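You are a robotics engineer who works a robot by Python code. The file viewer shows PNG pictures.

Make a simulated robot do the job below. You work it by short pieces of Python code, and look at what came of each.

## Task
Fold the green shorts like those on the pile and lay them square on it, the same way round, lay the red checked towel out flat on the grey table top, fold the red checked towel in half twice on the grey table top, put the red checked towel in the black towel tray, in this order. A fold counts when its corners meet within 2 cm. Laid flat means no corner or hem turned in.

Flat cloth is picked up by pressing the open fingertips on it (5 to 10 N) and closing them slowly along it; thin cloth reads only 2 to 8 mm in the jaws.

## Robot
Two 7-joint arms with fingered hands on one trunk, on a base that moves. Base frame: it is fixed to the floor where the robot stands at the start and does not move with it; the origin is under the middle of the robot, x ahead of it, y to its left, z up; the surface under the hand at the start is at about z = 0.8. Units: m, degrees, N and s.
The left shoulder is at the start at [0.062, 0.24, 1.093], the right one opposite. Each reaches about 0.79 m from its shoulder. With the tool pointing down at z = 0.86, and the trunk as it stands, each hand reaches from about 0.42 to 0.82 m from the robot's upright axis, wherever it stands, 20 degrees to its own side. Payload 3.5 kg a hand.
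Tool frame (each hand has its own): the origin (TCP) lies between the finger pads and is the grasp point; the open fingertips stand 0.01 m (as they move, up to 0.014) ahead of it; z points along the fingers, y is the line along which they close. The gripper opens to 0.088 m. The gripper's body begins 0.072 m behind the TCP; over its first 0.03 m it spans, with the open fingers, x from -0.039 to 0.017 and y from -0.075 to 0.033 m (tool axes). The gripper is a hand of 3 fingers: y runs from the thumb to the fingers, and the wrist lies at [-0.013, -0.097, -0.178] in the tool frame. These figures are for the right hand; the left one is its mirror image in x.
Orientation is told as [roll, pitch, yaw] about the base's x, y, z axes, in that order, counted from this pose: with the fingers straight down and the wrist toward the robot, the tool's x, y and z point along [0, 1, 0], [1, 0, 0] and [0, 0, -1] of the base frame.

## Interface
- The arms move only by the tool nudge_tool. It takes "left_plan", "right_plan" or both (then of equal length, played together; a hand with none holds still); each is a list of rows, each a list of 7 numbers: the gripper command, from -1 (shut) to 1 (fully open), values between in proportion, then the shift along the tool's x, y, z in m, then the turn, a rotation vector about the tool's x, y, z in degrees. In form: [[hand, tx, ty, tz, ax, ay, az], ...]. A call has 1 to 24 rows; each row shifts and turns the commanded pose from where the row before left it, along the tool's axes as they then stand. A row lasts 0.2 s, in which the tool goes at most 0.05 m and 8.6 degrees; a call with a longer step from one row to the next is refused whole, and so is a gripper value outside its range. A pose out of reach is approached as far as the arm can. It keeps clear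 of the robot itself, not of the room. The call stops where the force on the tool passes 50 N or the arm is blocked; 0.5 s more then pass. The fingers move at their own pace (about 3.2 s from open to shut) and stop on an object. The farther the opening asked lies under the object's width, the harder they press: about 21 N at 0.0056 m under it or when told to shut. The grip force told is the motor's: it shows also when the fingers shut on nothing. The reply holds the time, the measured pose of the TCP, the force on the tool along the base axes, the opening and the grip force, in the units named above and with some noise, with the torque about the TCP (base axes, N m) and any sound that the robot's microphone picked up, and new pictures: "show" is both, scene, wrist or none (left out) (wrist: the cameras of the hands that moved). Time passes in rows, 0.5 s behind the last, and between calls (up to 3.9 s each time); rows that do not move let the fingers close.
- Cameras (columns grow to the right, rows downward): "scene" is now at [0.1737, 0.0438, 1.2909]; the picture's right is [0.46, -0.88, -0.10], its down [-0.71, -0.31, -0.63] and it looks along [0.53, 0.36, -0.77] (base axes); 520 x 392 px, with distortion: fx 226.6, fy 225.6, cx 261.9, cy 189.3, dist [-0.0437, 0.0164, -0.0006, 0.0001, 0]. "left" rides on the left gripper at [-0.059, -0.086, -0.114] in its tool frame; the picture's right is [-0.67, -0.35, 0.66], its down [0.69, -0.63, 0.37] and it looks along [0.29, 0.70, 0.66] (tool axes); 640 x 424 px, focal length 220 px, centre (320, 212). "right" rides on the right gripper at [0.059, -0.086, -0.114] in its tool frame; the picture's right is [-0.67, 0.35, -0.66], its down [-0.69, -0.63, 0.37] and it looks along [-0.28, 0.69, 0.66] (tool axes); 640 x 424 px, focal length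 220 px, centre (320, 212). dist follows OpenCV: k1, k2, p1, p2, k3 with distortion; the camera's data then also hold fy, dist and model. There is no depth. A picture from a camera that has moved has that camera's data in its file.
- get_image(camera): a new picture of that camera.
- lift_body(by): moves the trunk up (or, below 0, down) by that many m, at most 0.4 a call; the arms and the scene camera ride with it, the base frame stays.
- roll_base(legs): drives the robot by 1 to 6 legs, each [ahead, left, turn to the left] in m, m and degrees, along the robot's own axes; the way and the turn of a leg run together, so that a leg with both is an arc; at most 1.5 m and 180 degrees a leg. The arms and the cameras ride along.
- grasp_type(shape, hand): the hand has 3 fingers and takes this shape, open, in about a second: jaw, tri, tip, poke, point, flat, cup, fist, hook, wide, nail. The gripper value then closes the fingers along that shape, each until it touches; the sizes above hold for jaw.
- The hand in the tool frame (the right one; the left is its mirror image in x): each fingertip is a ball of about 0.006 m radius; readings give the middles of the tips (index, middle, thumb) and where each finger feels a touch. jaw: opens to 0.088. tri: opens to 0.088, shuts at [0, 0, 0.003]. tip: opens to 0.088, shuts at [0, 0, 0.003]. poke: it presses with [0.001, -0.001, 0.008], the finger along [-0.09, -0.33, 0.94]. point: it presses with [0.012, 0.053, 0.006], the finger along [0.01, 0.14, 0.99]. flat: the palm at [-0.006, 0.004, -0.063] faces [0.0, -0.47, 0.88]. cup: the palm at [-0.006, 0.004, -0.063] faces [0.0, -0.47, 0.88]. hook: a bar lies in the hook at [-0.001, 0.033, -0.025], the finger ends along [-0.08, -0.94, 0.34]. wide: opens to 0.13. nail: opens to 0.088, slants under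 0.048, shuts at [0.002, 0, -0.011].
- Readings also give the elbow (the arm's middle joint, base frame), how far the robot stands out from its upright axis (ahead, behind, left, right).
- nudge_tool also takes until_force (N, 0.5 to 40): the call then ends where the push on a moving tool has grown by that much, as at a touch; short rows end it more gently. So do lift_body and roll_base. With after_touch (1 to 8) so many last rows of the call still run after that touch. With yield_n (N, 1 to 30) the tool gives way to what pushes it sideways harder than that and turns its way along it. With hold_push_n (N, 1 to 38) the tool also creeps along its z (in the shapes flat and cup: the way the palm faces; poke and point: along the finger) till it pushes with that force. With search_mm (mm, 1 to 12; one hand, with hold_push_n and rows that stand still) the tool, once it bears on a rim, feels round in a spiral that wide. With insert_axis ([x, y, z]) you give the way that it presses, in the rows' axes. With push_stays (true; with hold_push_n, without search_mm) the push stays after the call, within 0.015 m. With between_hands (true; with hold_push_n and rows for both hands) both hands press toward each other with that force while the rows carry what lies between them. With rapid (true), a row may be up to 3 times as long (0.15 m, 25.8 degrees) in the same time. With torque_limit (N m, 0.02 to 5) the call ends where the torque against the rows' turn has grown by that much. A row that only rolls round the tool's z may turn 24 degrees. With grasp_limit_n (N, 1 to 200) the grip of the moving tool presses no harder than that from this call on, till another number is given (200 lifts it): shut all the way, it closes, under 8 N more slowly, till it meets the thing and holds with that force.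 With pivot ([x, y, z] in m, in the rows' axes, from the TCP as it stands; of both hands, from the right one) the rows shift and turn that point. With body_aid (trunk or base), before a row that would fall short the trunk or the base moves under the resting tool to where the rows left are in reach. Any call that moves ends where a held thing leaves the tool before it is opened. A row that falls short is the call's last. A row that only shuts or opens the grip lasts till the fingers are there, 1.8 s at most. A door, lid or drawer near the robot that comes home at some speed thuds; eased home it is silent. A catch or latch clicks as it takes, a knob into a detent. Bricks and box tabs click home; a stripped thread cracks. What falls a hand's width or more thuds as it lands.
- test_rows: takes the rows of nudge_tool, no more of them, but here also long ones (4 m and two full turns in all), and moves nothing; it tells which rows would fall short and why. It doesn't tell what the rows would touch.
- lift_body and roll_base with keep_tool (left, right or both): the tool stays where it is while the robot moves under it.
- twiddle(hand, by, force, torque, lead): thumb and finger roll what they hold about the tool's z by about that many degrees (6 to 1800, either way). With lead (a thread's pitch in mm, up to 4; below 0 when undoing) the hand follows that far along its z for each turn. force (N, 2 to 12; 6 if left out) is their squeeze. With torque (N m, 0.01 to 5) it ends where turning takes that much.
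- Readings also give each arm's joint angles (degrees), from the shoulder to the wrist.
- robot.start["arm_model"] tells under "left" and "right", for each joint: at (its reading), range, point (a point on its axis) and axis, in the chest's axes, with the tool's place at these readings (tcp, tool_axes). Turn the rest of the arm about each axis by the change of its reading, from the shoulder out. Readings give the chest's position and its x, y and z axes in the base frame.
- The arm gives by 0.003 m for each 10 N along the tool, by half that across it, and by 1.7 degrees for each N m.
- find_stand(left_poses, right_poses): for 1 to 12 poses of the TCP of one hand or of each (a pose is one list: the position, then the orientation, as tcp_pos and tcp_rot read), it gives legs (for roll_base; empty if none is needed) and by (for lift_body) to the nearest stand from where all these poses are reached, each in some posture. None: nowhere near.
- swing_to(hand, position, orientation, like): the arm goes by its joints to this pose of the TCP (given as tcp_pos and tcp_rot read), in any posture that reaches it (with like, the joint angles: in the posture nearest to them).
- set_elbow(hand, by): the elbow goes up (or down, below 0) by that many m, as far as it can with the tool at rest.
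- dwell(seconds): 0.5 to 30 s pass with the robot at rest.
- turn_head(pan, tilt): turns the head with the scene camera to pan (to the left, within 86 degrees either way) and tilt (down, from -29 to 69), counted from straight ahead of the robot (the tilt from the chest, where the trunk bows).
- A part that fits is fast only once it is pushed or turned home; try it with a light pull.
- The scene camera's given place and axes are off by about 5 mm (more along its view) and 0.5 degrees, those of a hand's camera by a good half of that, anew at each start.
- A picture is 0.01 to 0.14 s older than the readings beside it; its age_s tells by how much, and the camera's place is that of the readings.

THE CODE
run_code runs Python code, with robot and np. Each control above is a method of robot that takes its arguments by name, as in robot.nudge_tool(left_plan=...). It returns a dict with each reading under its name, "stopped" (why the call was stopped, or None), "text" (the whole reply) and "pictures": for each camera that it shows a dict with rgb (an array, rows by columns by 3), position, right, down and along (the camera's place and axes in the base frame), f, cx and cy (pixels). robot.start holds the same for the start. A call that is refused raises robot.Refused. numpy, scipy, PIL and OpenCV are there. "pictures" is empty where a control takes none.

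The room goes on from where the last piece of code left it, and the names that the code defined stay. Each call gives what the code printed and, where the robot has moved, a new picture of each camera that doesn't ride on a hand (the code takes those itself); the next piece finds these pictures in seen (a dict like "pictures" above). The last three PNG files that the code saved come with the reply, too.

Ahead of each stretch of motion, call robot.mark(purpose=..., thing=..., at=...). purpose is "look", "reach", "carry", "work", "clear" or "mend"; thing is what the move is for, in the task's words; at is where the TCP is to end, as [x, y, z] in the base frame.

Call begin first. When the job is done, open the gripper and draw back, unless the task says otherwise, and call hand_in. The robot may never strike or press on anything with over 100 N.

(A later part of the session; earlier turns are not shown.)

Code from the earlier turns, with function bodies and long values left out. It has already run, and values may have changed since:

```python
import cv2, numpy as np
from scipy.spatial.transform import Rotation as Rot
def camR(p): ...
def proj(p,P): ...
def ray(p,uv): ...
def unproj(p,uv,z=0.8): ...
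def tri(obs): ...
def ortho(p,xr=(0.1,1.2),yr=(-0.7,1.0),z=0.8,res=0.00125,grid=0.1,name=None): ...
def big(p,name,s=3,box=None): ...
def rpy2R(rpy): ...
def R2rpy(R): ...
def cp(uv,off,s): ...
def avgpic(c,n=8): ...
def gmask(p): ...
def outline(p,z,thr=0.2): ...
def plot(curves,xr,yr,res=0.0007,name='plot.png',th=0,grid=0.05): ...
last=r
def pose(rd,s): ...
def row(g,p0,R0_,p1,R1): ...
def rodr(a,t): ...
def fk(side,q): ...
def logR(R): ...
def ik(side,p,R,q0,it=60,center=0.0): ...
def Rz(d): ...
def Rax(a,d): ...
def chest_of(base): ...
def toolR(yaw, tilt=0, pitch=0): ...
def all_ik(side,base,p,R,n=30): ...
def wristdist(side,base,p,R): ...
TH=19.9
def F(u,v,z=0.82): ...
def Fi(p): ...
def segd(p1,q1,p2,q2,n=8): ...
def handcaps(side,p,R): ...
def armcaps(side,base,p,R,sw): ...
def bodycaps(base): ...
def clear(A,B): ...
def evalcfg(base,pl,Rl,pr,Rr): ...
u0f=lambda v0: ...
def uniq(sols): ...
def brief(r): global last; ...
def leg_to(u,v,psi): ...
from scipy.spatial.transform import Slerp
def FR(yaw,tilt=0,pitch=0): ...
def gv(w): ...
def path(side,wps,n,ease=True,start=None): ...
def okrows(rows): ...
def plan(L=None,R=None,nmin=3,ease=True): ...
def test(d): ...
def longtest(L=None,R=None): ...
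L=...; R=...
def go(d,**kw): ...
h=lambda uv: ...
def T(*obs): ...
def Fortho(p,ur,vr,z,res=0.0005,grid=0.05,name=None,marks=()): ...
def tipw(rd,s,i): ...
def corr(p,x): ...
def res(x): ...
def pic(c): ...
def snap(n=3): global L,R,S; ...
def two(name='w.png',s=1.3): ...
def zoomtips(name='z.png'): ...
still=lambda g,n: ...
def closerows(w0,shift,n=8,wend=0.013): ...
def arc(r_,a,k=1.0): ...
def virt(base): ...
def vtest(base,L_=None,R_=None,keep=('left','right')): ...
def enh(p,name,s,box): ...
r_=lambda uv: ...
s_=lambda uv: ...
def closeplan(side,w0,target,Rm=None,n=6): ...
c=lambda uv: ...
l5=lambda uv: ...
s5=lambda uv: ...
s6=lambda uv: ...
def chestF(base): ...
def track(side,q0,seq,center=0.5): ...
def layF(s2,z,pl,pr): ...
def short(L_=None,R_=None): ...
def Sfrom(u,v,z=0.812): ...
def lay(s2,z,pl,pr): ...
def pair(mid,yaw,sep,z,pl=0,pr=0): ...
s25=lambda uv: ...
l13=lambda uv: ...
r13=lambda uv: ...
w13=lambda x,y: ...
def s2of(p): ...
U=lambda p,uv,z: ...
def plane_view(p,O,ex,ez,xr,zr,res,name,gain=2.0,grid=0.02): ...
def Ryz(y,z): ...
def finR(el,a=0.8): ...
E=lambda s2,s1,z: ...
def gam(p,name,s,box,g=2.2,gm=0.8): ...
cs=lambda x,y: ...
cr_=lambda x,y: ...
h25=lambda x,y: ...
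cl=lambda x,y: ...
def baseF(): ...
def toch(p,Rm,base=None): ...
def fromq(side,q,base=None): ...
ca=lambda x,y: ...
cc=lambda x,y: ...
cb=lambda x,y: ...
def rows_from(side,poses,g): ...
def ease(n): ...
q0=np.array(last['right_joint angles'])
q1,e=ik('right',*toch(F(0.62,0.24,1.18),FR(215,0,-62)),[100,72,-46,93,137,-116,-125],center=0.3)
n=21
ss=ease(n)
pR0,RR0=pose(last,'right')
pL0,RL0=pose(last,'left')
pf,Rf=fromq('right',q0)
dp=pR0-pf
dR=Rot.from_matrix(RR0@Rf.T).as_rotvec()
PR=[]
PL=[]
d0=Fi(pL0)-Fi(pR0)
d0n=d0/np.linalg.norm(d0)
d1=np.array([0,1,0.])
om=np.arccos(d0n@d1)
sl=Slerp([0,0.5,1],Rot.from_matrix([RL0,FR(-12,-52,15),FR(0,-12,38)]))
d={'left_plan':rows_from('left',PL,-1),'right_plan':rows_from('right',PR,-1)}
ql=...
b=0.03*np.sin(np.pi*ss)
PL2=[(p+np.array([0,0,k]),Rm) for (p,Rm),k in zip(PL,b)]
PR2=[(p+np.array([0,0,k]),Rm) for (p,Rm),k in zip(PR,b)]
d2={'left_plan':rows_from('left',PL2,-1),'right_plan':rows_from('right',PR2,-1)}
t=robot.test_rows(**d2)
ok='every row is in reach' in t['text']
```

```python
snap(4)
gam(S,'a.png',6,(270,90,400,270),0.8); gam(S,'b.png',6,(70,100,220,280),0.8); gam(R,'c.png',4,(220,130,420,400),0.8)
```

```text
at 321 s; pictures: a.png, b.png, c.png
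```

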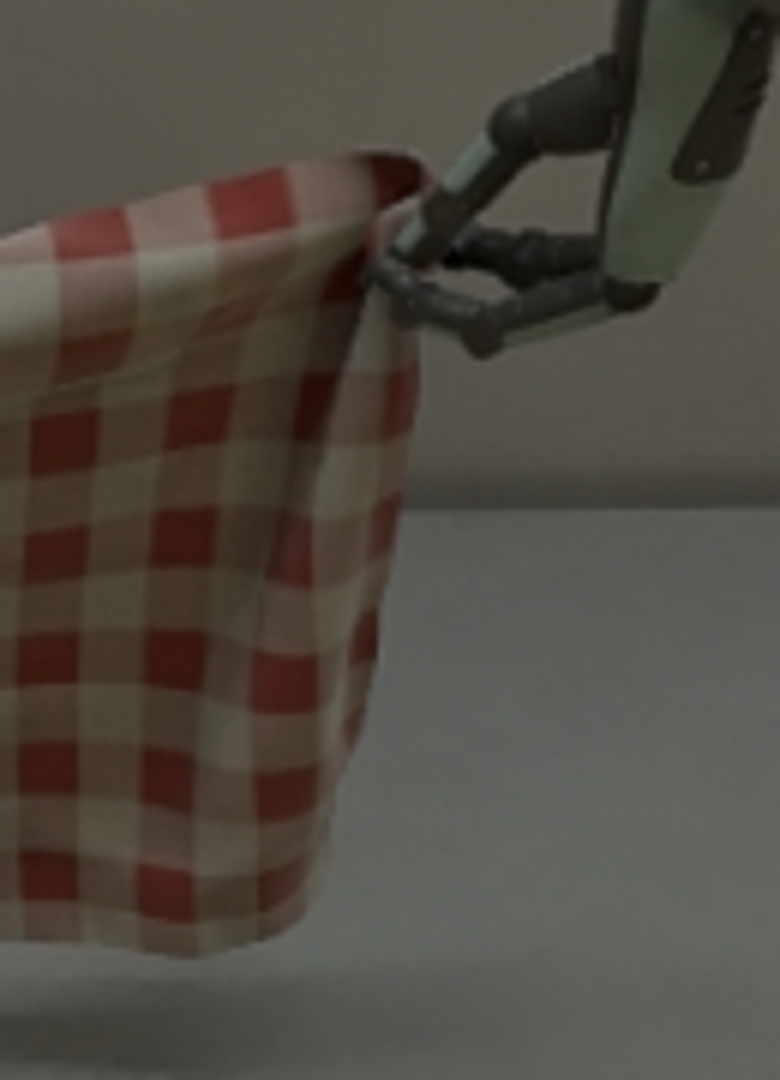

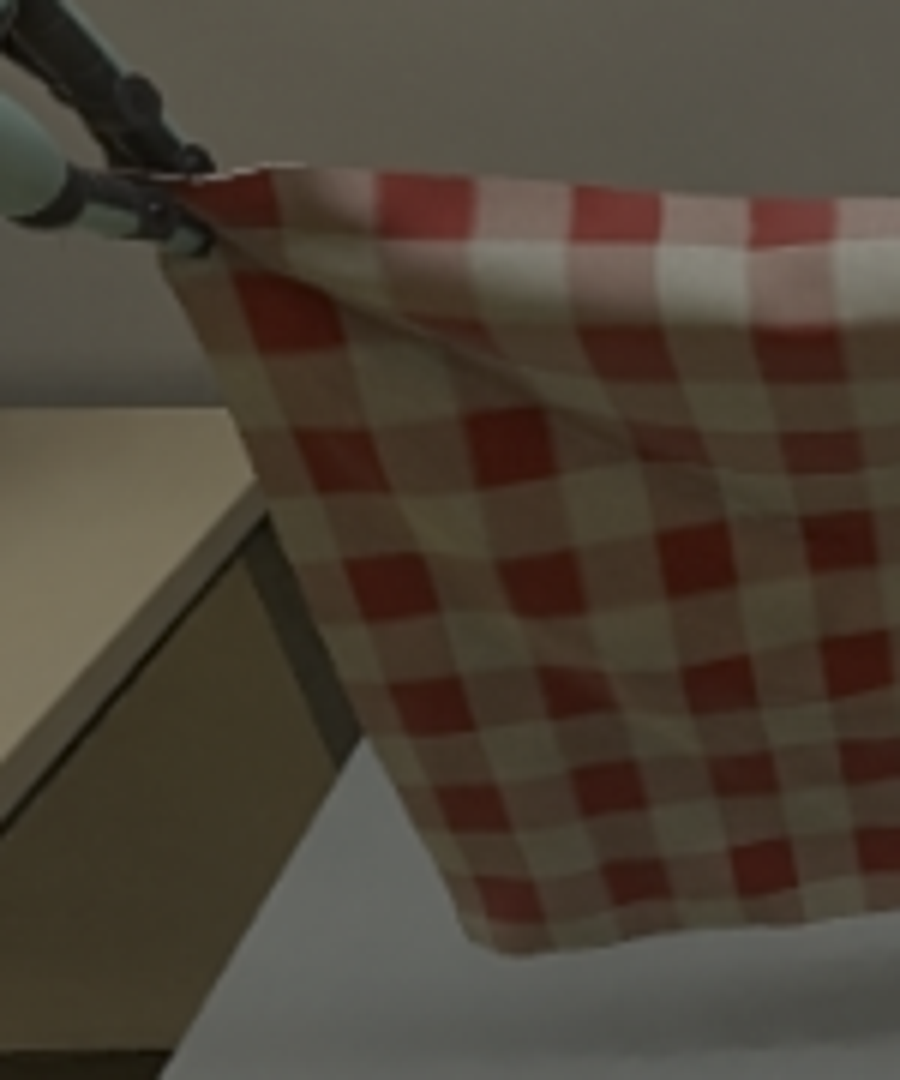

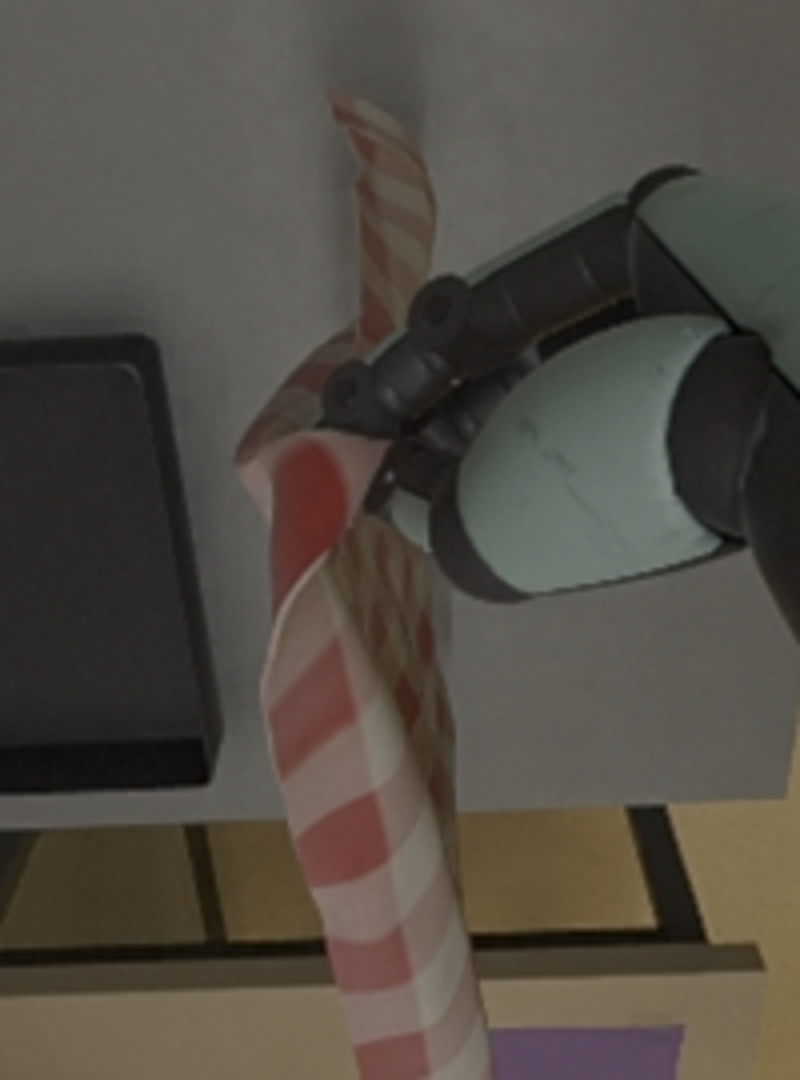

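```python
A=lambda x,y:(270+x/6,90+y/6); C=lambda x,y:(220+x/4,130+y/4)
print('red/pink far from tip',T((S,A(355,157)),(R,C(325,560))))
print('red/pink near tip',T((S,A(415,160)),(R,C(350,515))))
print('tip',T((S,A(400,225)),(R,C(388,445))))
print('next',T((S,A(285,165)),(R,C(265,690))))
print('bottom right',T((S,A(305,915)),(R,C(333,93))))
pR,RR=pose(last,'right')
for t_ in last['right_fingertips']:
    p=pR+RR@np.array(t_); print(Fi(p).round(4),(np.array(proj(S,p)).reshape(-1)-[270,90])*6,(np.array(proj(R,p)).reshape(-1)-[220,130])*4)
print(last['right_fingertips'],last['left_fingertips'])
gam(S,'a.png',14,(315,105,375,160),1.4); gam(R,'c.png',10,(270,200,360,300),1.4)
```

```text
red/pink far from tip (array([0.6302, 0.2497, 1.1958]), [0.0061, 0.0061])
red/pink near tip (array([0.6229, 0.2364, 1.199 ]), [0.0035, 0.0035])
tip (array([0.618 , 0.2372, 1.18  ]), [0.0054, 0.0054])
next (array([0.6421, 0.2714, 1.194 ]), [0.0004, 0.0004])
bottom right (array([0.643 , 0.2074, 0.8558]), [0.003, 0.003])
[0.6282 0.2327 1.1806] [414.8677 222.2238] [313.7841 458.8067]
[0.6176 0.2464 1.1699] [379.1466 269.2892] [384.729  485.5892]
[0.6166 0.2391 1.177 ] [407.9317 247.4034] [384.2533 472.3196]
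[[0.0096, -0.0006, 0.0009], [-0.0077, 0.0092, 0.0052], [-0.0023, 0.0053, -0.0025]] [[-0.0061, 0.0035, 0.0044], [0.008, 0.0006, 0.0035], [-0.0002, -0.0042, 0.0026]]
at 321 s; pictures: a.png, c.png
```

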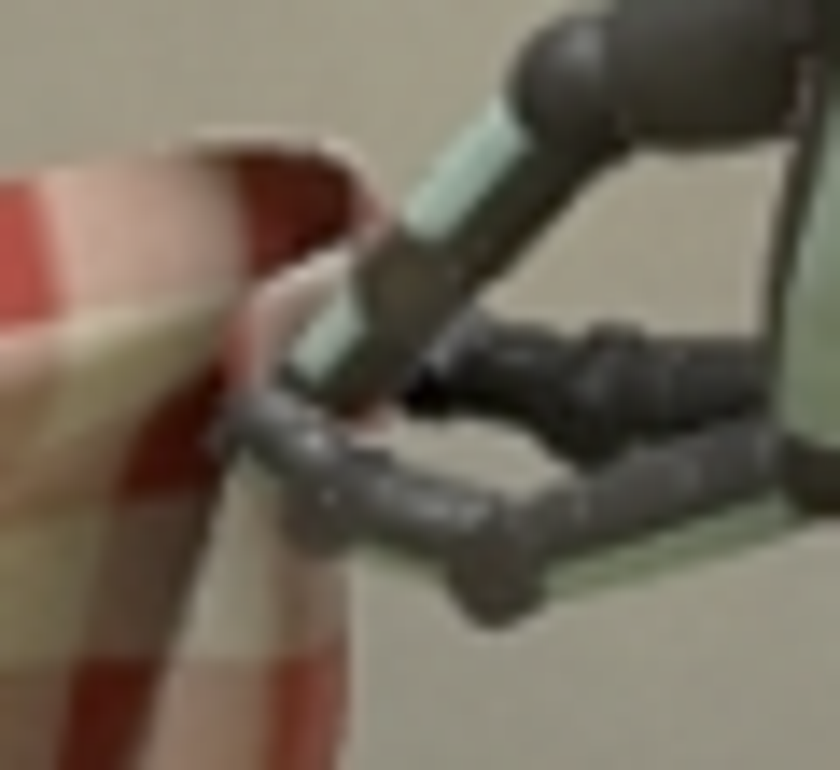

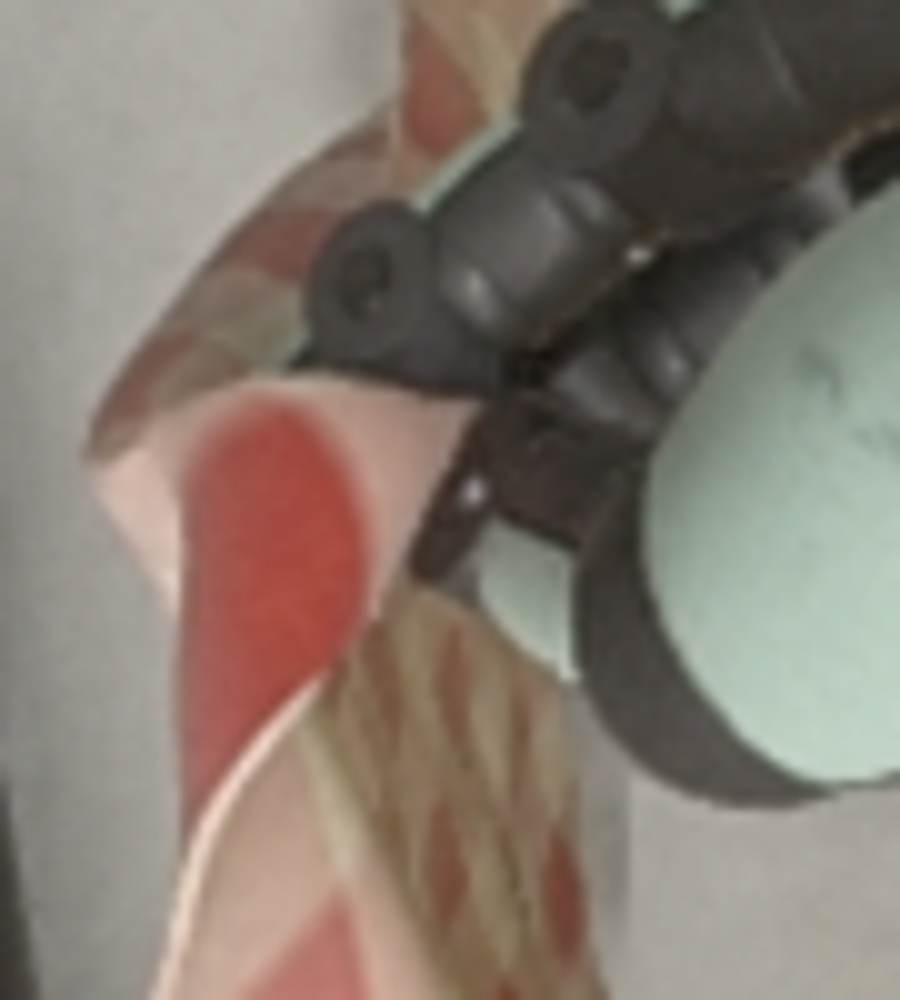

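```python
def iktrack(side,poses,base,q=None,center=0.15):
    q=np.array(last[side+'_joint angles']) if q is None else np.array(q); out=[]
    for p,Rm in poses:
        q,e=ik(side,*toch(p,Rm,base),q,center=center); out.append((q.round(0),round(e,4),round(wristdist(side,base,Fi(p),Rz(-TH)@Rm),3)))
    return out
cv=0.10
for u0,dv in ((0.03,0),(0.0,0),(0.03,-0.04)):
    base=(u0,cv+dv,0)
    Ls=[(F(0.735,cv+0.2,1.13),FR(0,-12,40)),(F(0.65,cv+0.2,1.07),FR(0,-12,40)),(F(0.52,cv+0.2,0.95),FR(-5,-12,38)),(F(0.40,cv+0.2,0.83),FR(-10,-12,35))]
    Rs=[(F(0.735,cv-0.212,1.13),FR(215,0,-70)),(F(0.65,cv-0.212,1.07),FR(215,0,-66)),(F(0.52,cv-0.212,0.95),FR(215,0,-62)),(F(0.40,cv-0.212,0.835),FR(215,0,-55))]
    print(base,vtest(base,Ls,Rs,keep=()))
    for s,W in (('left',Ls),('right',Rs)):
        for o in iktrack(s,W,base): print('  ',s,o)
```

```text
(0.03, 0.1, 0) ['left hand would fall short: row 5 (row 5: joint 4 at its end (1 is at the shoulder); short by 0.155 m and 5.0 degrees', 'right hand would fall short: row 5 (row 5: joint 4 at its end (1 is at the shoulder); short by 0.034 m and 1.0 degrees']
   left (array([ 82.,  64., -45.,  96.,  52., -59.,  77.]), np.float64(0.0), np.float64(0.46))
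   left (array([ 67.,  72., -40., 119.,  44., -66.,  93.]), np.float64(0.0), np.float64(0.364))
   left (array([ 26.,  70., -23., 143.,  24., -65.,  94.]), np.float64(0.0003), np.float64(0.247))
   left (array([-12.,  59., -21., 143., -11., -42.,  84.]), np.float64(0.0376), np.float64(0.217))
   right (array([  88.,   42.,  -14.,   65.,  105., -127., -144.]), np.float64(0.0001), np.float64(0.55))
   right (array([  73.,   54.,  -20.,   95.,  118., -125., -128.]), np.float64(0.0001), np.float64(0.461))
   right (array([  46.,   66.,  -18.,  129.,  111., -111., -119.]), np.float64(0.0), np.float64(0.319))
   right (array([  26.,   73.,  -28.,  143.,   89.,  -98., -115.]), np.float64(0.0389), np.float64(0.226))
(0.0, 0.1, 0) ['every row is in reach;']
   left (array([ 84.,  60., -46.,  87.,  52., -54.,  71.]), np.float64(0.0), np.float64(0.489))
   left (array([ 69.,  69., -41., 112.,  43., -63.,  89.]), np.float64(0.0), np.float64(0.394))
   left (array([ 38.,  76., -36., 138.,  21., -61., 103.]), np.float64(0.0001), np.float64(0.276))
   left (array([ -2.,  65., -27., 143., -10., -46.,  93.]), np.float64(0.0032), np.float64(0.236))
   right (array([  93.,   37.,  -11.,   52.,   95., -123., -154.]), np.float64(0.0001), np.float64(0.579))
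   right (array([  75.,   48.,  -17.,   86.,  113., -128., -132.]), np.float64(0.0001), np.float64(0.49))
   right (array([  49.,   60.,  -18.,  122.,  110., -116., -122.]), np.float64(0.0), np.float64(0.349))
   right (array([  26.,   64.,  -23.,  141.,   93., -108., -117.]), np.float64(0.0001), np.float64(0.254))
(0.03, 0.060000000000000005, 0) ['left hand would fall short: row 5 (row 5: joint 4 at its end (1 is at the shoulder); short by 0.122 m and 4.0 degrees', 'right hand would fall short: row 5 (row 5: joint 4 at its end (1 is at the shoulder); short by 0.038 m and 2.0 degrees']
   left (array([ 80.,  69., -43.,  95.,  56., -53.,  71.]), np.float64(0.0), np.float64(0.462))
   left (array([ 63.,  79., -38., 118.,  44., -57.,  90.]), np.float64(0.0), np.float64(0.367))
   left (array([ 24.,  88., -26., 141.,  13., -52., 110.]), np.float64(0.0001), np.float64(0.253))
   left (array([-18.,  69., -15., 143., -21., -35.,  99.]), np.float64(0.0119), np.float64(0.227))
   right (array([  89.,   38.,  -17.,   66.,  103., -125., -140.]), np.float64(0.0001), np.float64(0.549))
   right (array([  77.,   51.,  -24.,   95.,  116., -124., -123.]), np.float64(0.0001), np.float64(0.46))
   right (array([  55.,   62.,  -27.,  130.,  108., -112., -112.]), np.float64(0.0), np.float64(0.318))
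   right (array([  40.,   68.,  -43.,  143.,   87., -103., -102.]), np.float64(0.0438), np.float64(0.226))
at 321 s; pictures: scene
```

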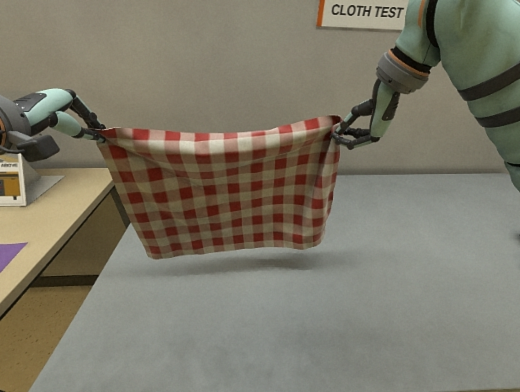

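```python
robot.mark(purpose='carry',thing='red checked towel',at=list(map(float,F(0.572,cv-0.2,1.18))))
r=robot.roll_base(legs=[leg_to(0.005,cv,0)]); brief(r)
r=robot.turn_head(pan=0,tilt=44); brief(r)
snap(2); big(S,'s.png',2); two('w.png')
```

```text
L F [0.5685 0.3095 1.1799] rot [-12.0, -38.1, 21.9] f [0.2, 2.0, 0.0] w 0.0 gf 21.1 q [83.4, 86.1, -38.3, 124.9, 71.0, -75.6, 93.9]
R F [ 0.5856 -0.0906  1.1807] rot [0.4, 61.8, -122.2] f [1.0, -0.2, -2.1] w 0.0 gf 21.0 q [95.8, 58.1, -30.4, 89.3, 142.3, -139.5, -111.5]
base F [0.0072 0.0902] -0.4 chest [0.0071, 0.0994, 1.0959] head [-5.0, 22.1] t 324.1 stopped None
L F [0.5686 0.3108 1.1797] rot [-12.1, -38.1, 21.9] f [0.0, 2.8, -0.2] w 0.0 gf 20.9 q [83.3, 86.1, -38.3, 124.9, 71.0, -75.5, 93.9]
R F [ 0.5857 -0.0894  1.1809] rot [0.5, 61.8, -122.1] f [1.8, -0.5, -2.2] w 0.0 gf 20.8 q [95.8, 58.1, -30.4, 89.3, 142.3, -139.5, -111.5]
base F [0.0072 0.0904] -0.4 chest [0.0067, 0.1003, 1.0959] head [-0.1, 44.0] t 325.4 stopped None
at 326 s; pictures: scene, s.png, w.png
```

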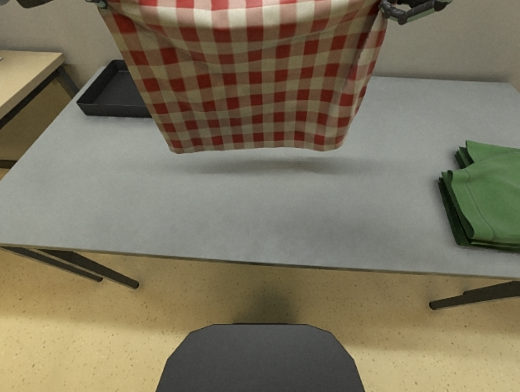

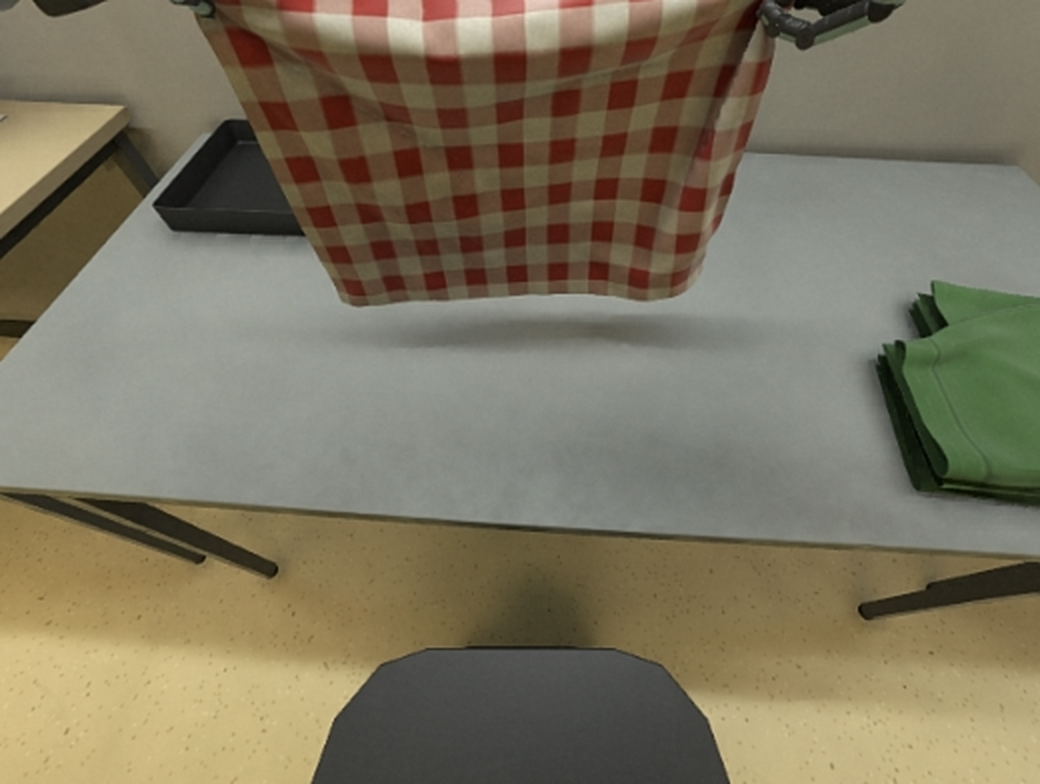

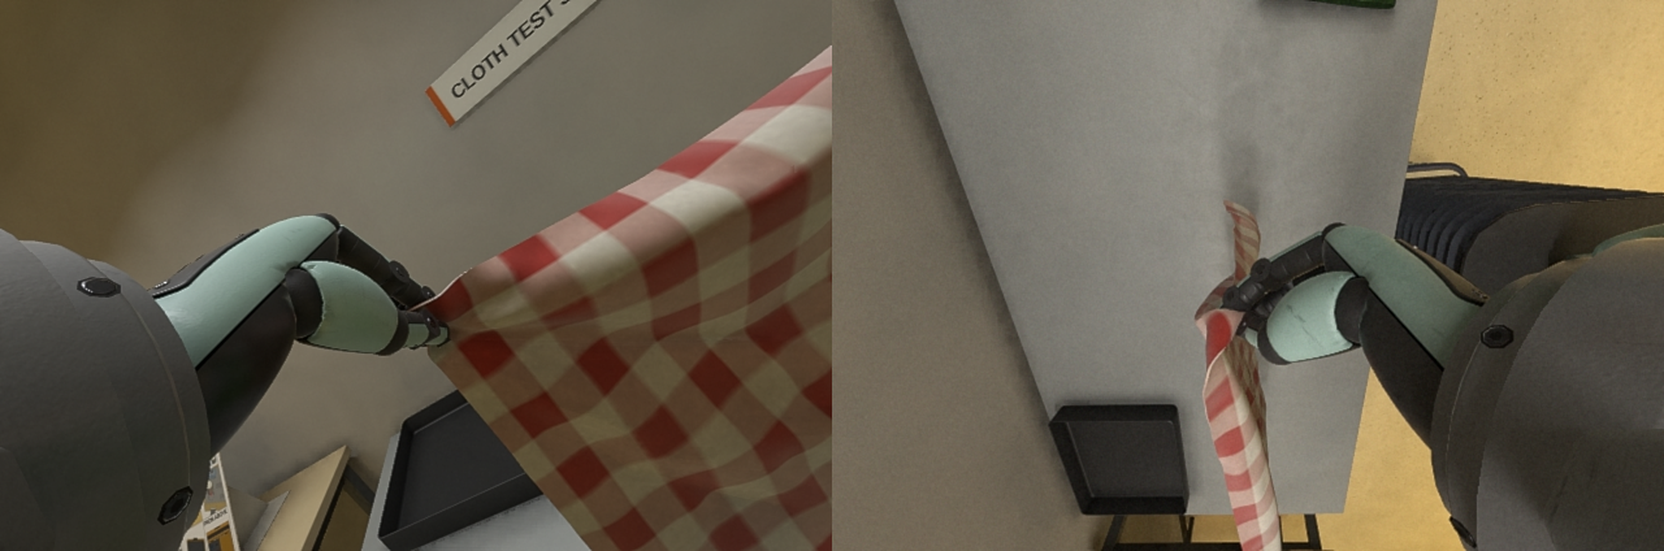

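```python
vL,vR=0.305,-0.106
def lay1(umax=0.765,uend=0.408):
    W1L=[(1,F(umax,vL,1.135),FR(0,-12,45),-1)]; W1R=[(1,F(umax,vR,1.137),FR(205,0,-78),-1)]
    pts=[(0.12,umax-0.045,1.112),(0.30,umax-0.125,1.06),(0.52,umax-0.215,0.98),(0.74,umax-0.29,0.895),(0.90,uend+0.022,0.848),(1,uend,0.836)]
    WL=[];WR=[]
    for f,u,z in pts:
        WL.append((f,F(u,vL+0.002*f,z-0.002),FR(-8*f,-12,45-10*f),-1)); WR.append((f,F(u,vR-0.002*f,z),FR(205+10*f,0,-78+23*f),-1))
    n1,n2=7,17
    dl=path('left',W1L,n1)+path('left',WL,n2,start=W1L[0][1:3]); dr=path('right',W1R,n1)+path('right',WR,n2,start=W1R[0][1:3])
    return {'left_plan':dl,'right_plan':dr}
for um in (0.77,0.755):
    d=lay1(um); print([okrows(v) for v in d.values()]); test(d)
```

```text
[np.True_, np.True_]
24 rows: ['every row is in reach']
[np.True_, np.True_]
24 rows: ['every row is in reach']
at 327 s; pictures: scene
```

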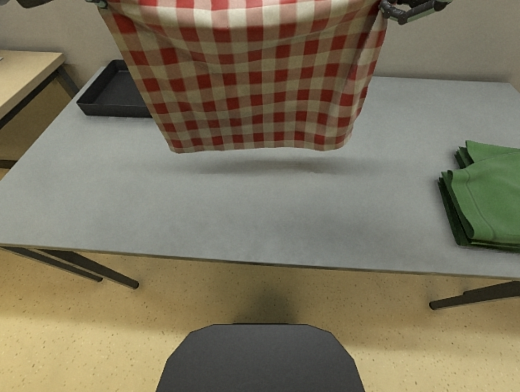

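```python
vL,vR=0.278,-0.133
d=lay1(0.768); t=robot.test_rows(**d); ok='every row is in reach' in t['text']; print(ok,[okrows(v) for v in d.values()])
if ok:
    robot.mark(purpose='work',thing='red checked towel (lay it out flat)',at=list(map(float,F(0.408,vR,0.836))))
    r=go(d)
    snap(3); big(S,'s.png',3,(120,60,420,280)); two('w.png')
    Fortho(S,(0.3,0.85),(-0.25,0.4),0.8,res=0.0006,name='o.png')
```

```text
True [np.True_, np.True_]
L F [0.4083 0.2796 0.8334] rot [-12.1, -34.8, 12.0] f [0.5, 3.4, 0.1] w 0.0 gf 20.6 q [-7.2, 44.6, -17.5, 143.9, 6.4, -46.9, 63.4]
R F [ 0.4079 -0.1352  0.8359] rot [-0.1, 54.8, -125.3] f [1.4, -0.1, -1.3] w 0.0 gf 21.5 q [19.5, 53.4, -11.9, 140.1, 98.3, -122.1, -118.9]
base F [0.0072 0.0904] -0.4 chest [0.005, 0.0994, 1.0966] head [-0.1, 44.0] t 332.7 stopped None
  >> left joints allow a turn about the tool's z of: [270.0, 0.0]
  >> right joints allow a turn about the tool's z of: [220.0, -10.0]
at 333 s; pictures: scene, s.png, w.png, o.png
```

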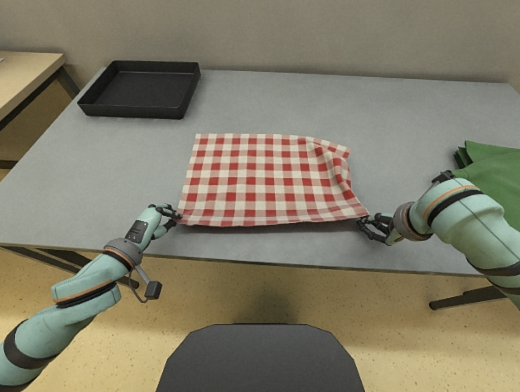

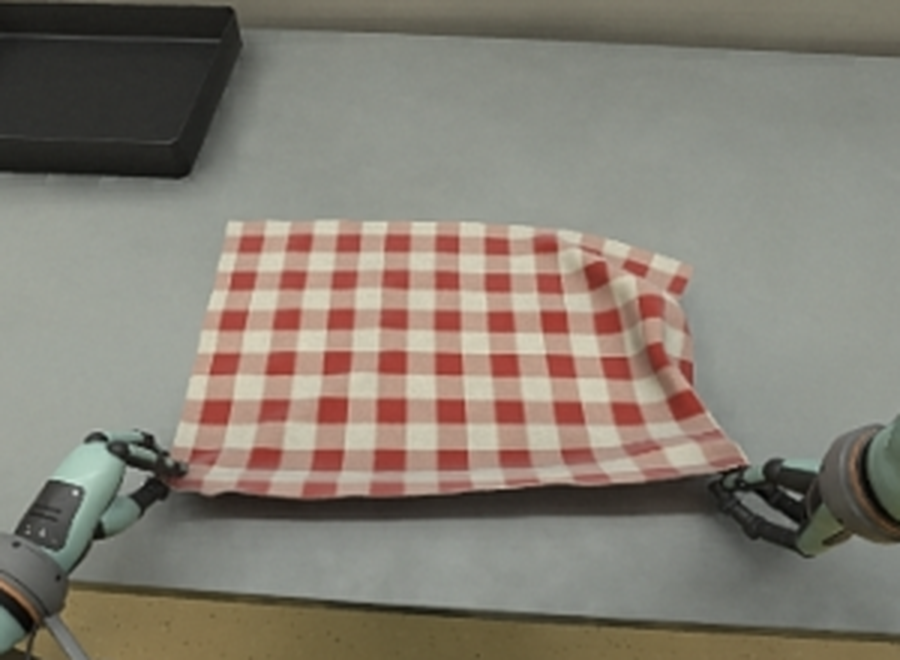

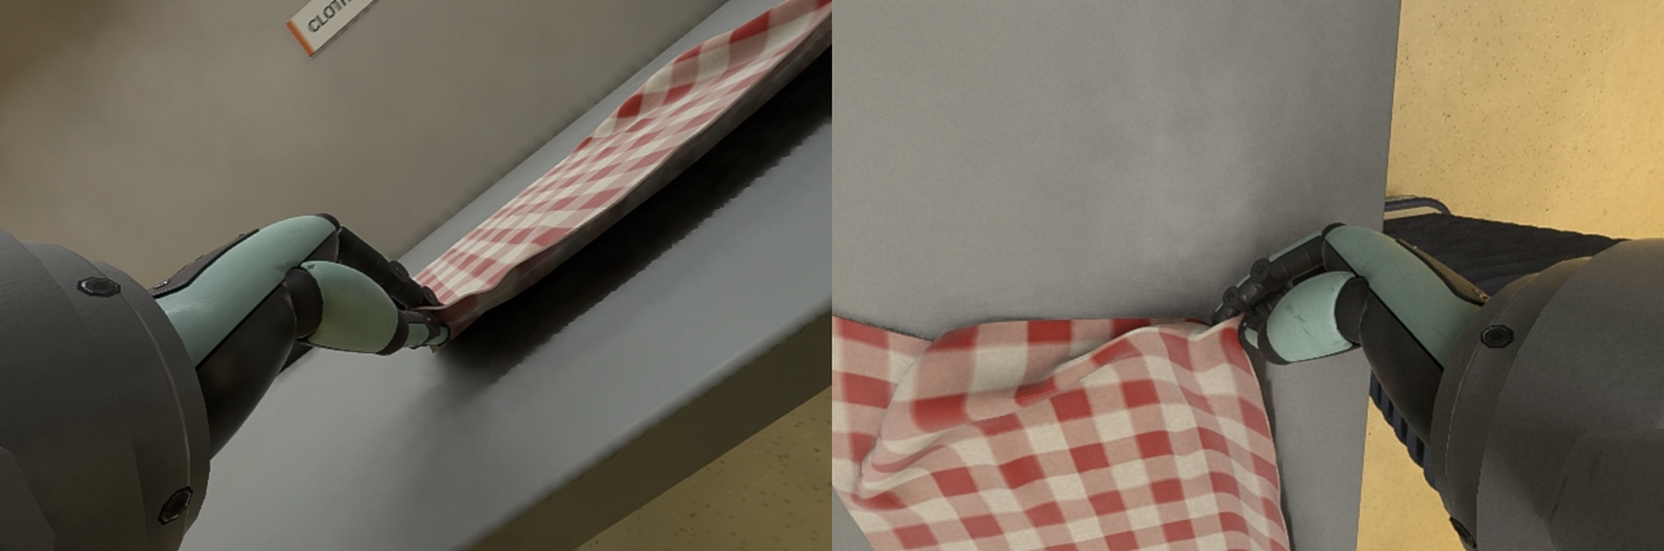

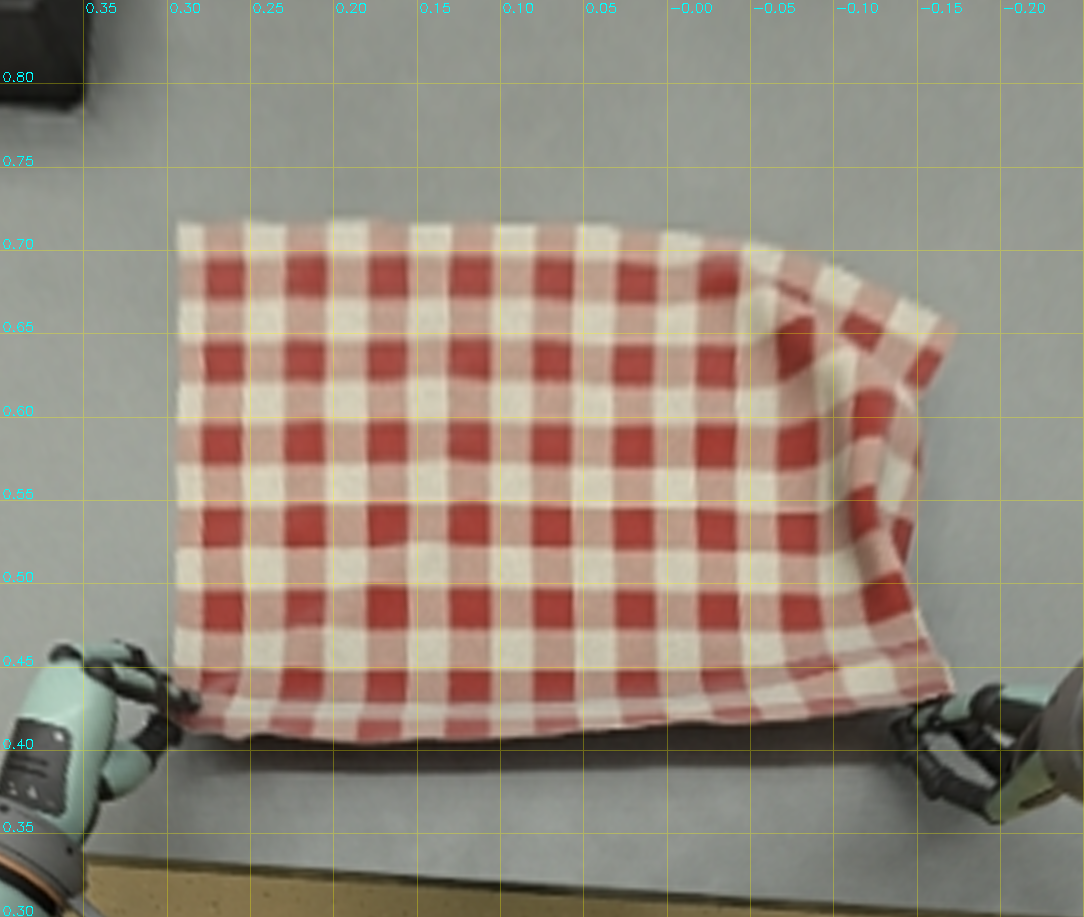

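```python
snap(5)
gam(R,'a.png',4,(0,190,380,424),1.1); gam(S,'b.png',9,(290,125,410,250),1.2); gam(L,'c.png',4,(300,0,640,300),1.3)
```

```text
at 333 s; pictures: a.png, b.png, c.png
```

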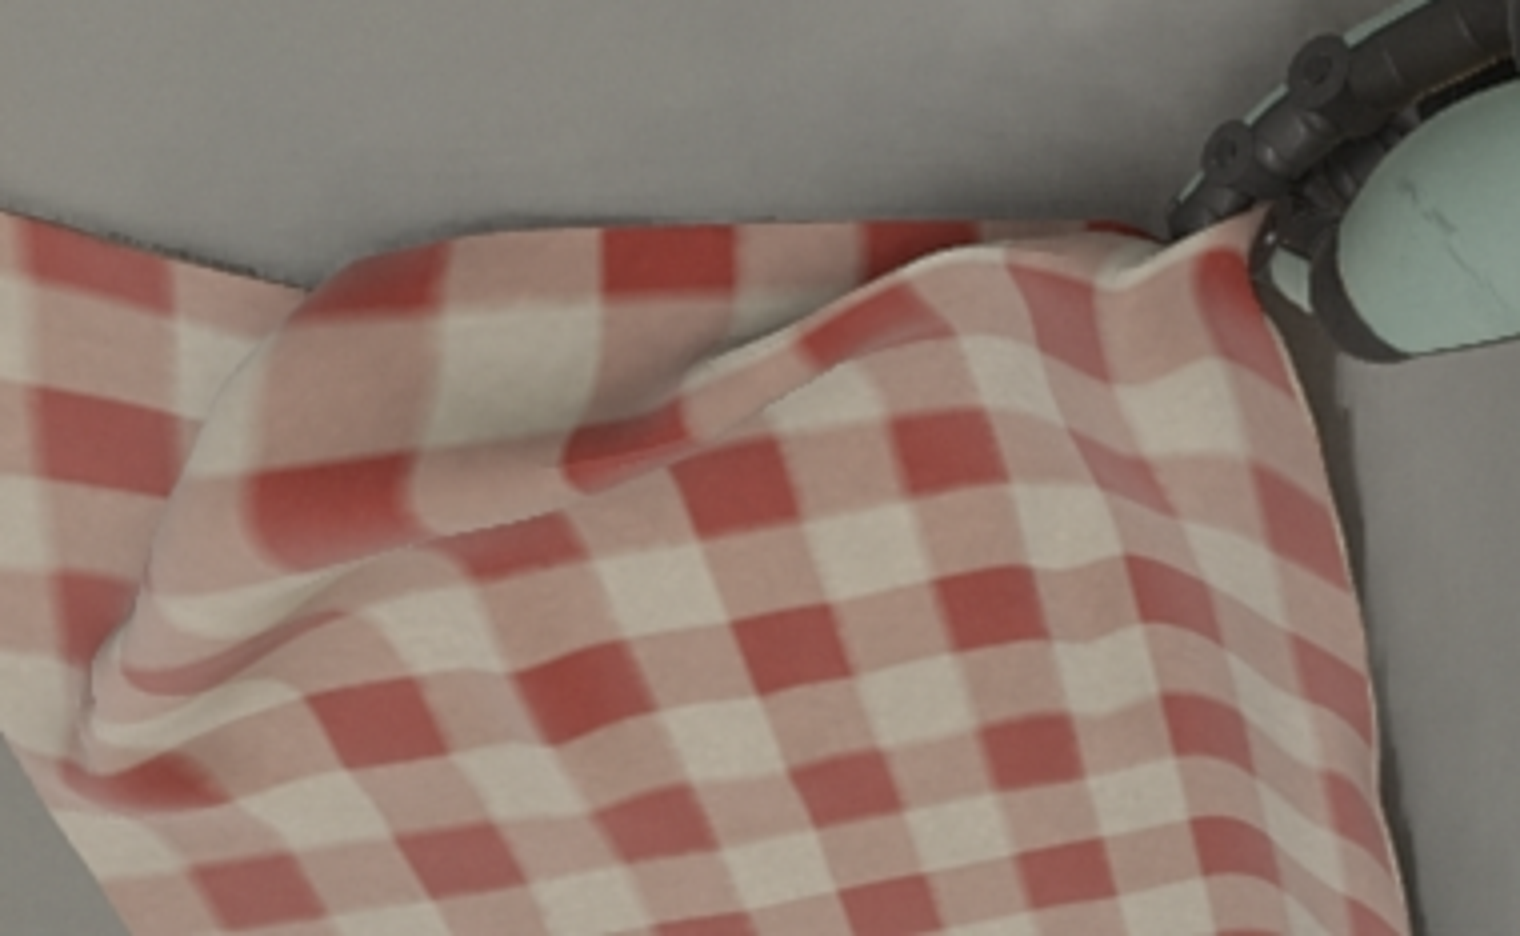

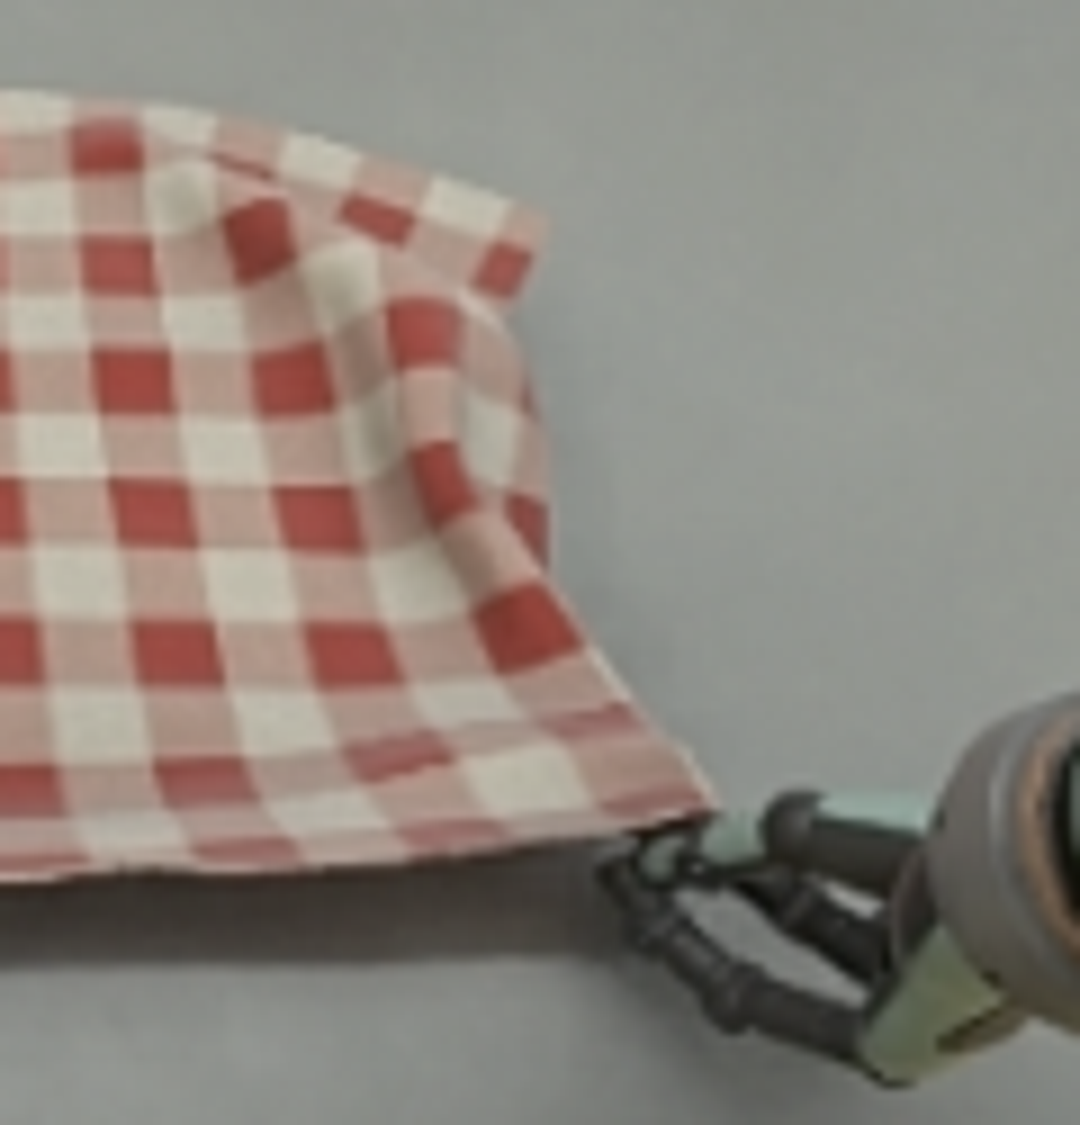

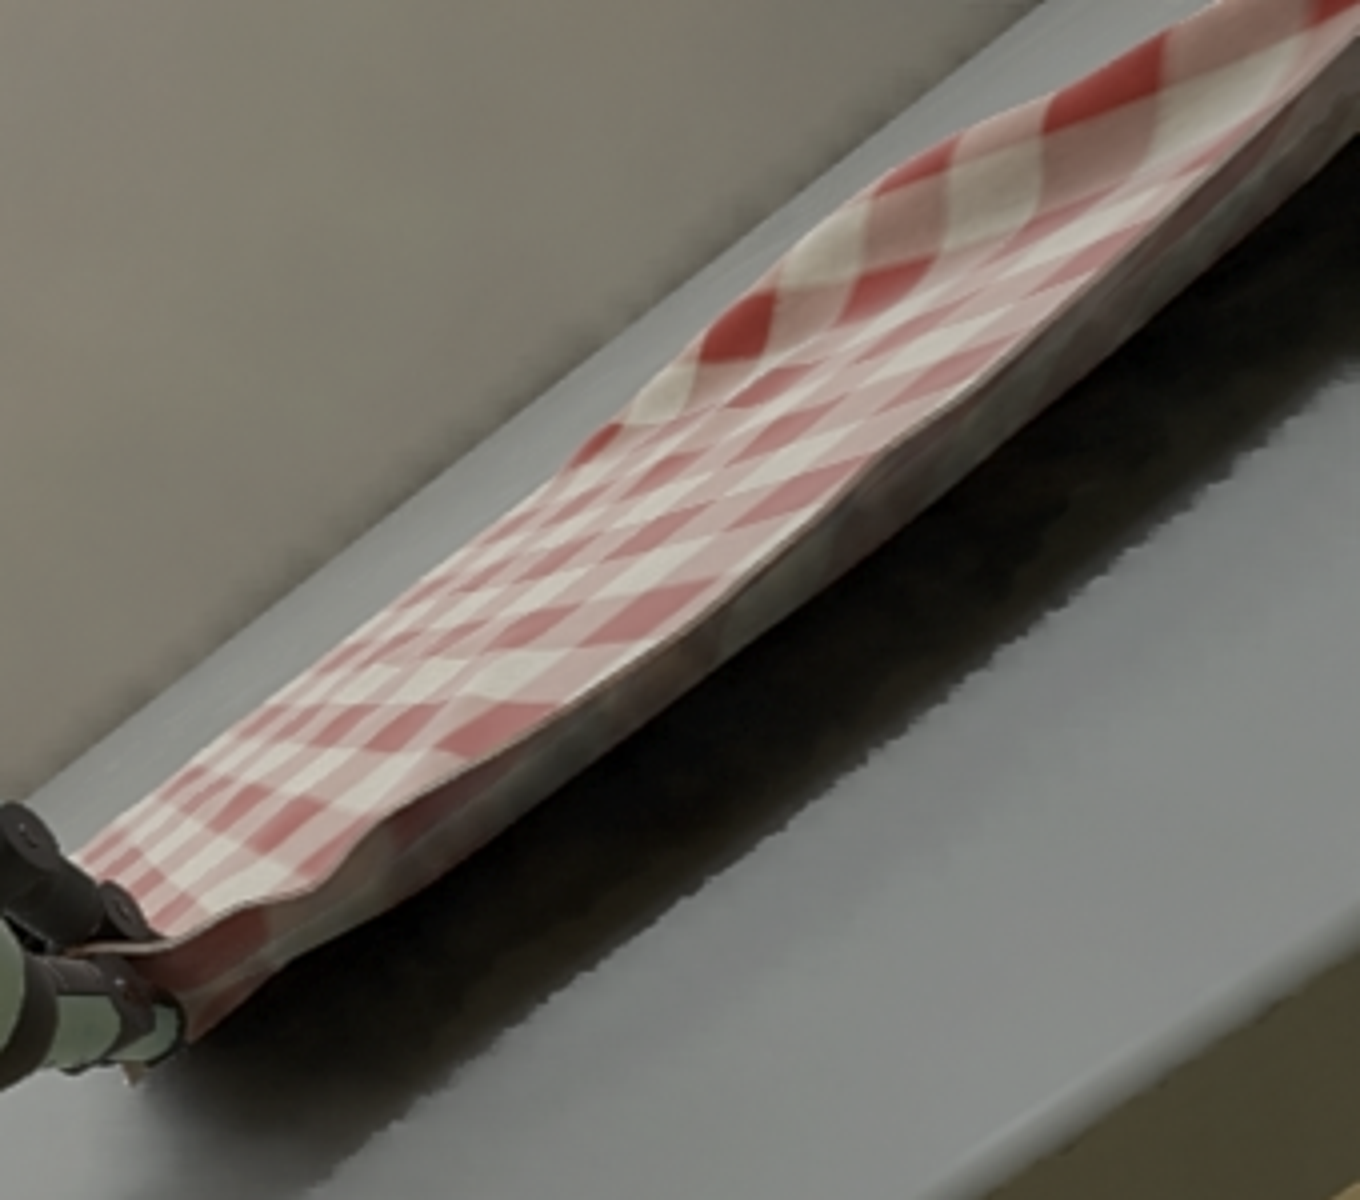

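```python
d=plan(R=[(1,F(0.402,-0.166,0.836),FR(212,-8,-52),-1)],nmin=4); test(d)
robot.mark(purpose='work',thing='red checked towel (draw the near hem taut)',at=list(map(float,F(0.402,-0.166,0.836))))
r=go(d)
snap(3); gam(R,'a.png',4,(0,150,400,424),1.1); gam(S,'b.png',5,(160,115,420,260),1.2)
```

```text
4 rows: ['every row is in reach']
L F [0.4077 0.2784 0.8336] rot [-12.2, -34.9, 12.0] f [1.8, -2.0, 0.1] w 0.0 gf 21.5 q [-7.2, 44.5, -17.7, 143.9, 6.1, -46.8, 63.5]
R F [ 0.4023 -0.1642  0.8364] rot [-8.2, 52.4, -128.1] f [-1.8, 5.1, -2.2] w 0.0 gf 21.2 q [15.0, 57.0, -3.7, 135.7, 107.8, -118.9, -130.1]
base F [0.0072 0.0904] -0.4 chest [0.0047, 0.0989, 1.0966] head [-0.1, 44.0] t 334.1 stopped None
  >> right joints allow a turn about the tool's z of: [200.0, -30.0]
at 334 s; pictures: scene, a.png, b.png
```

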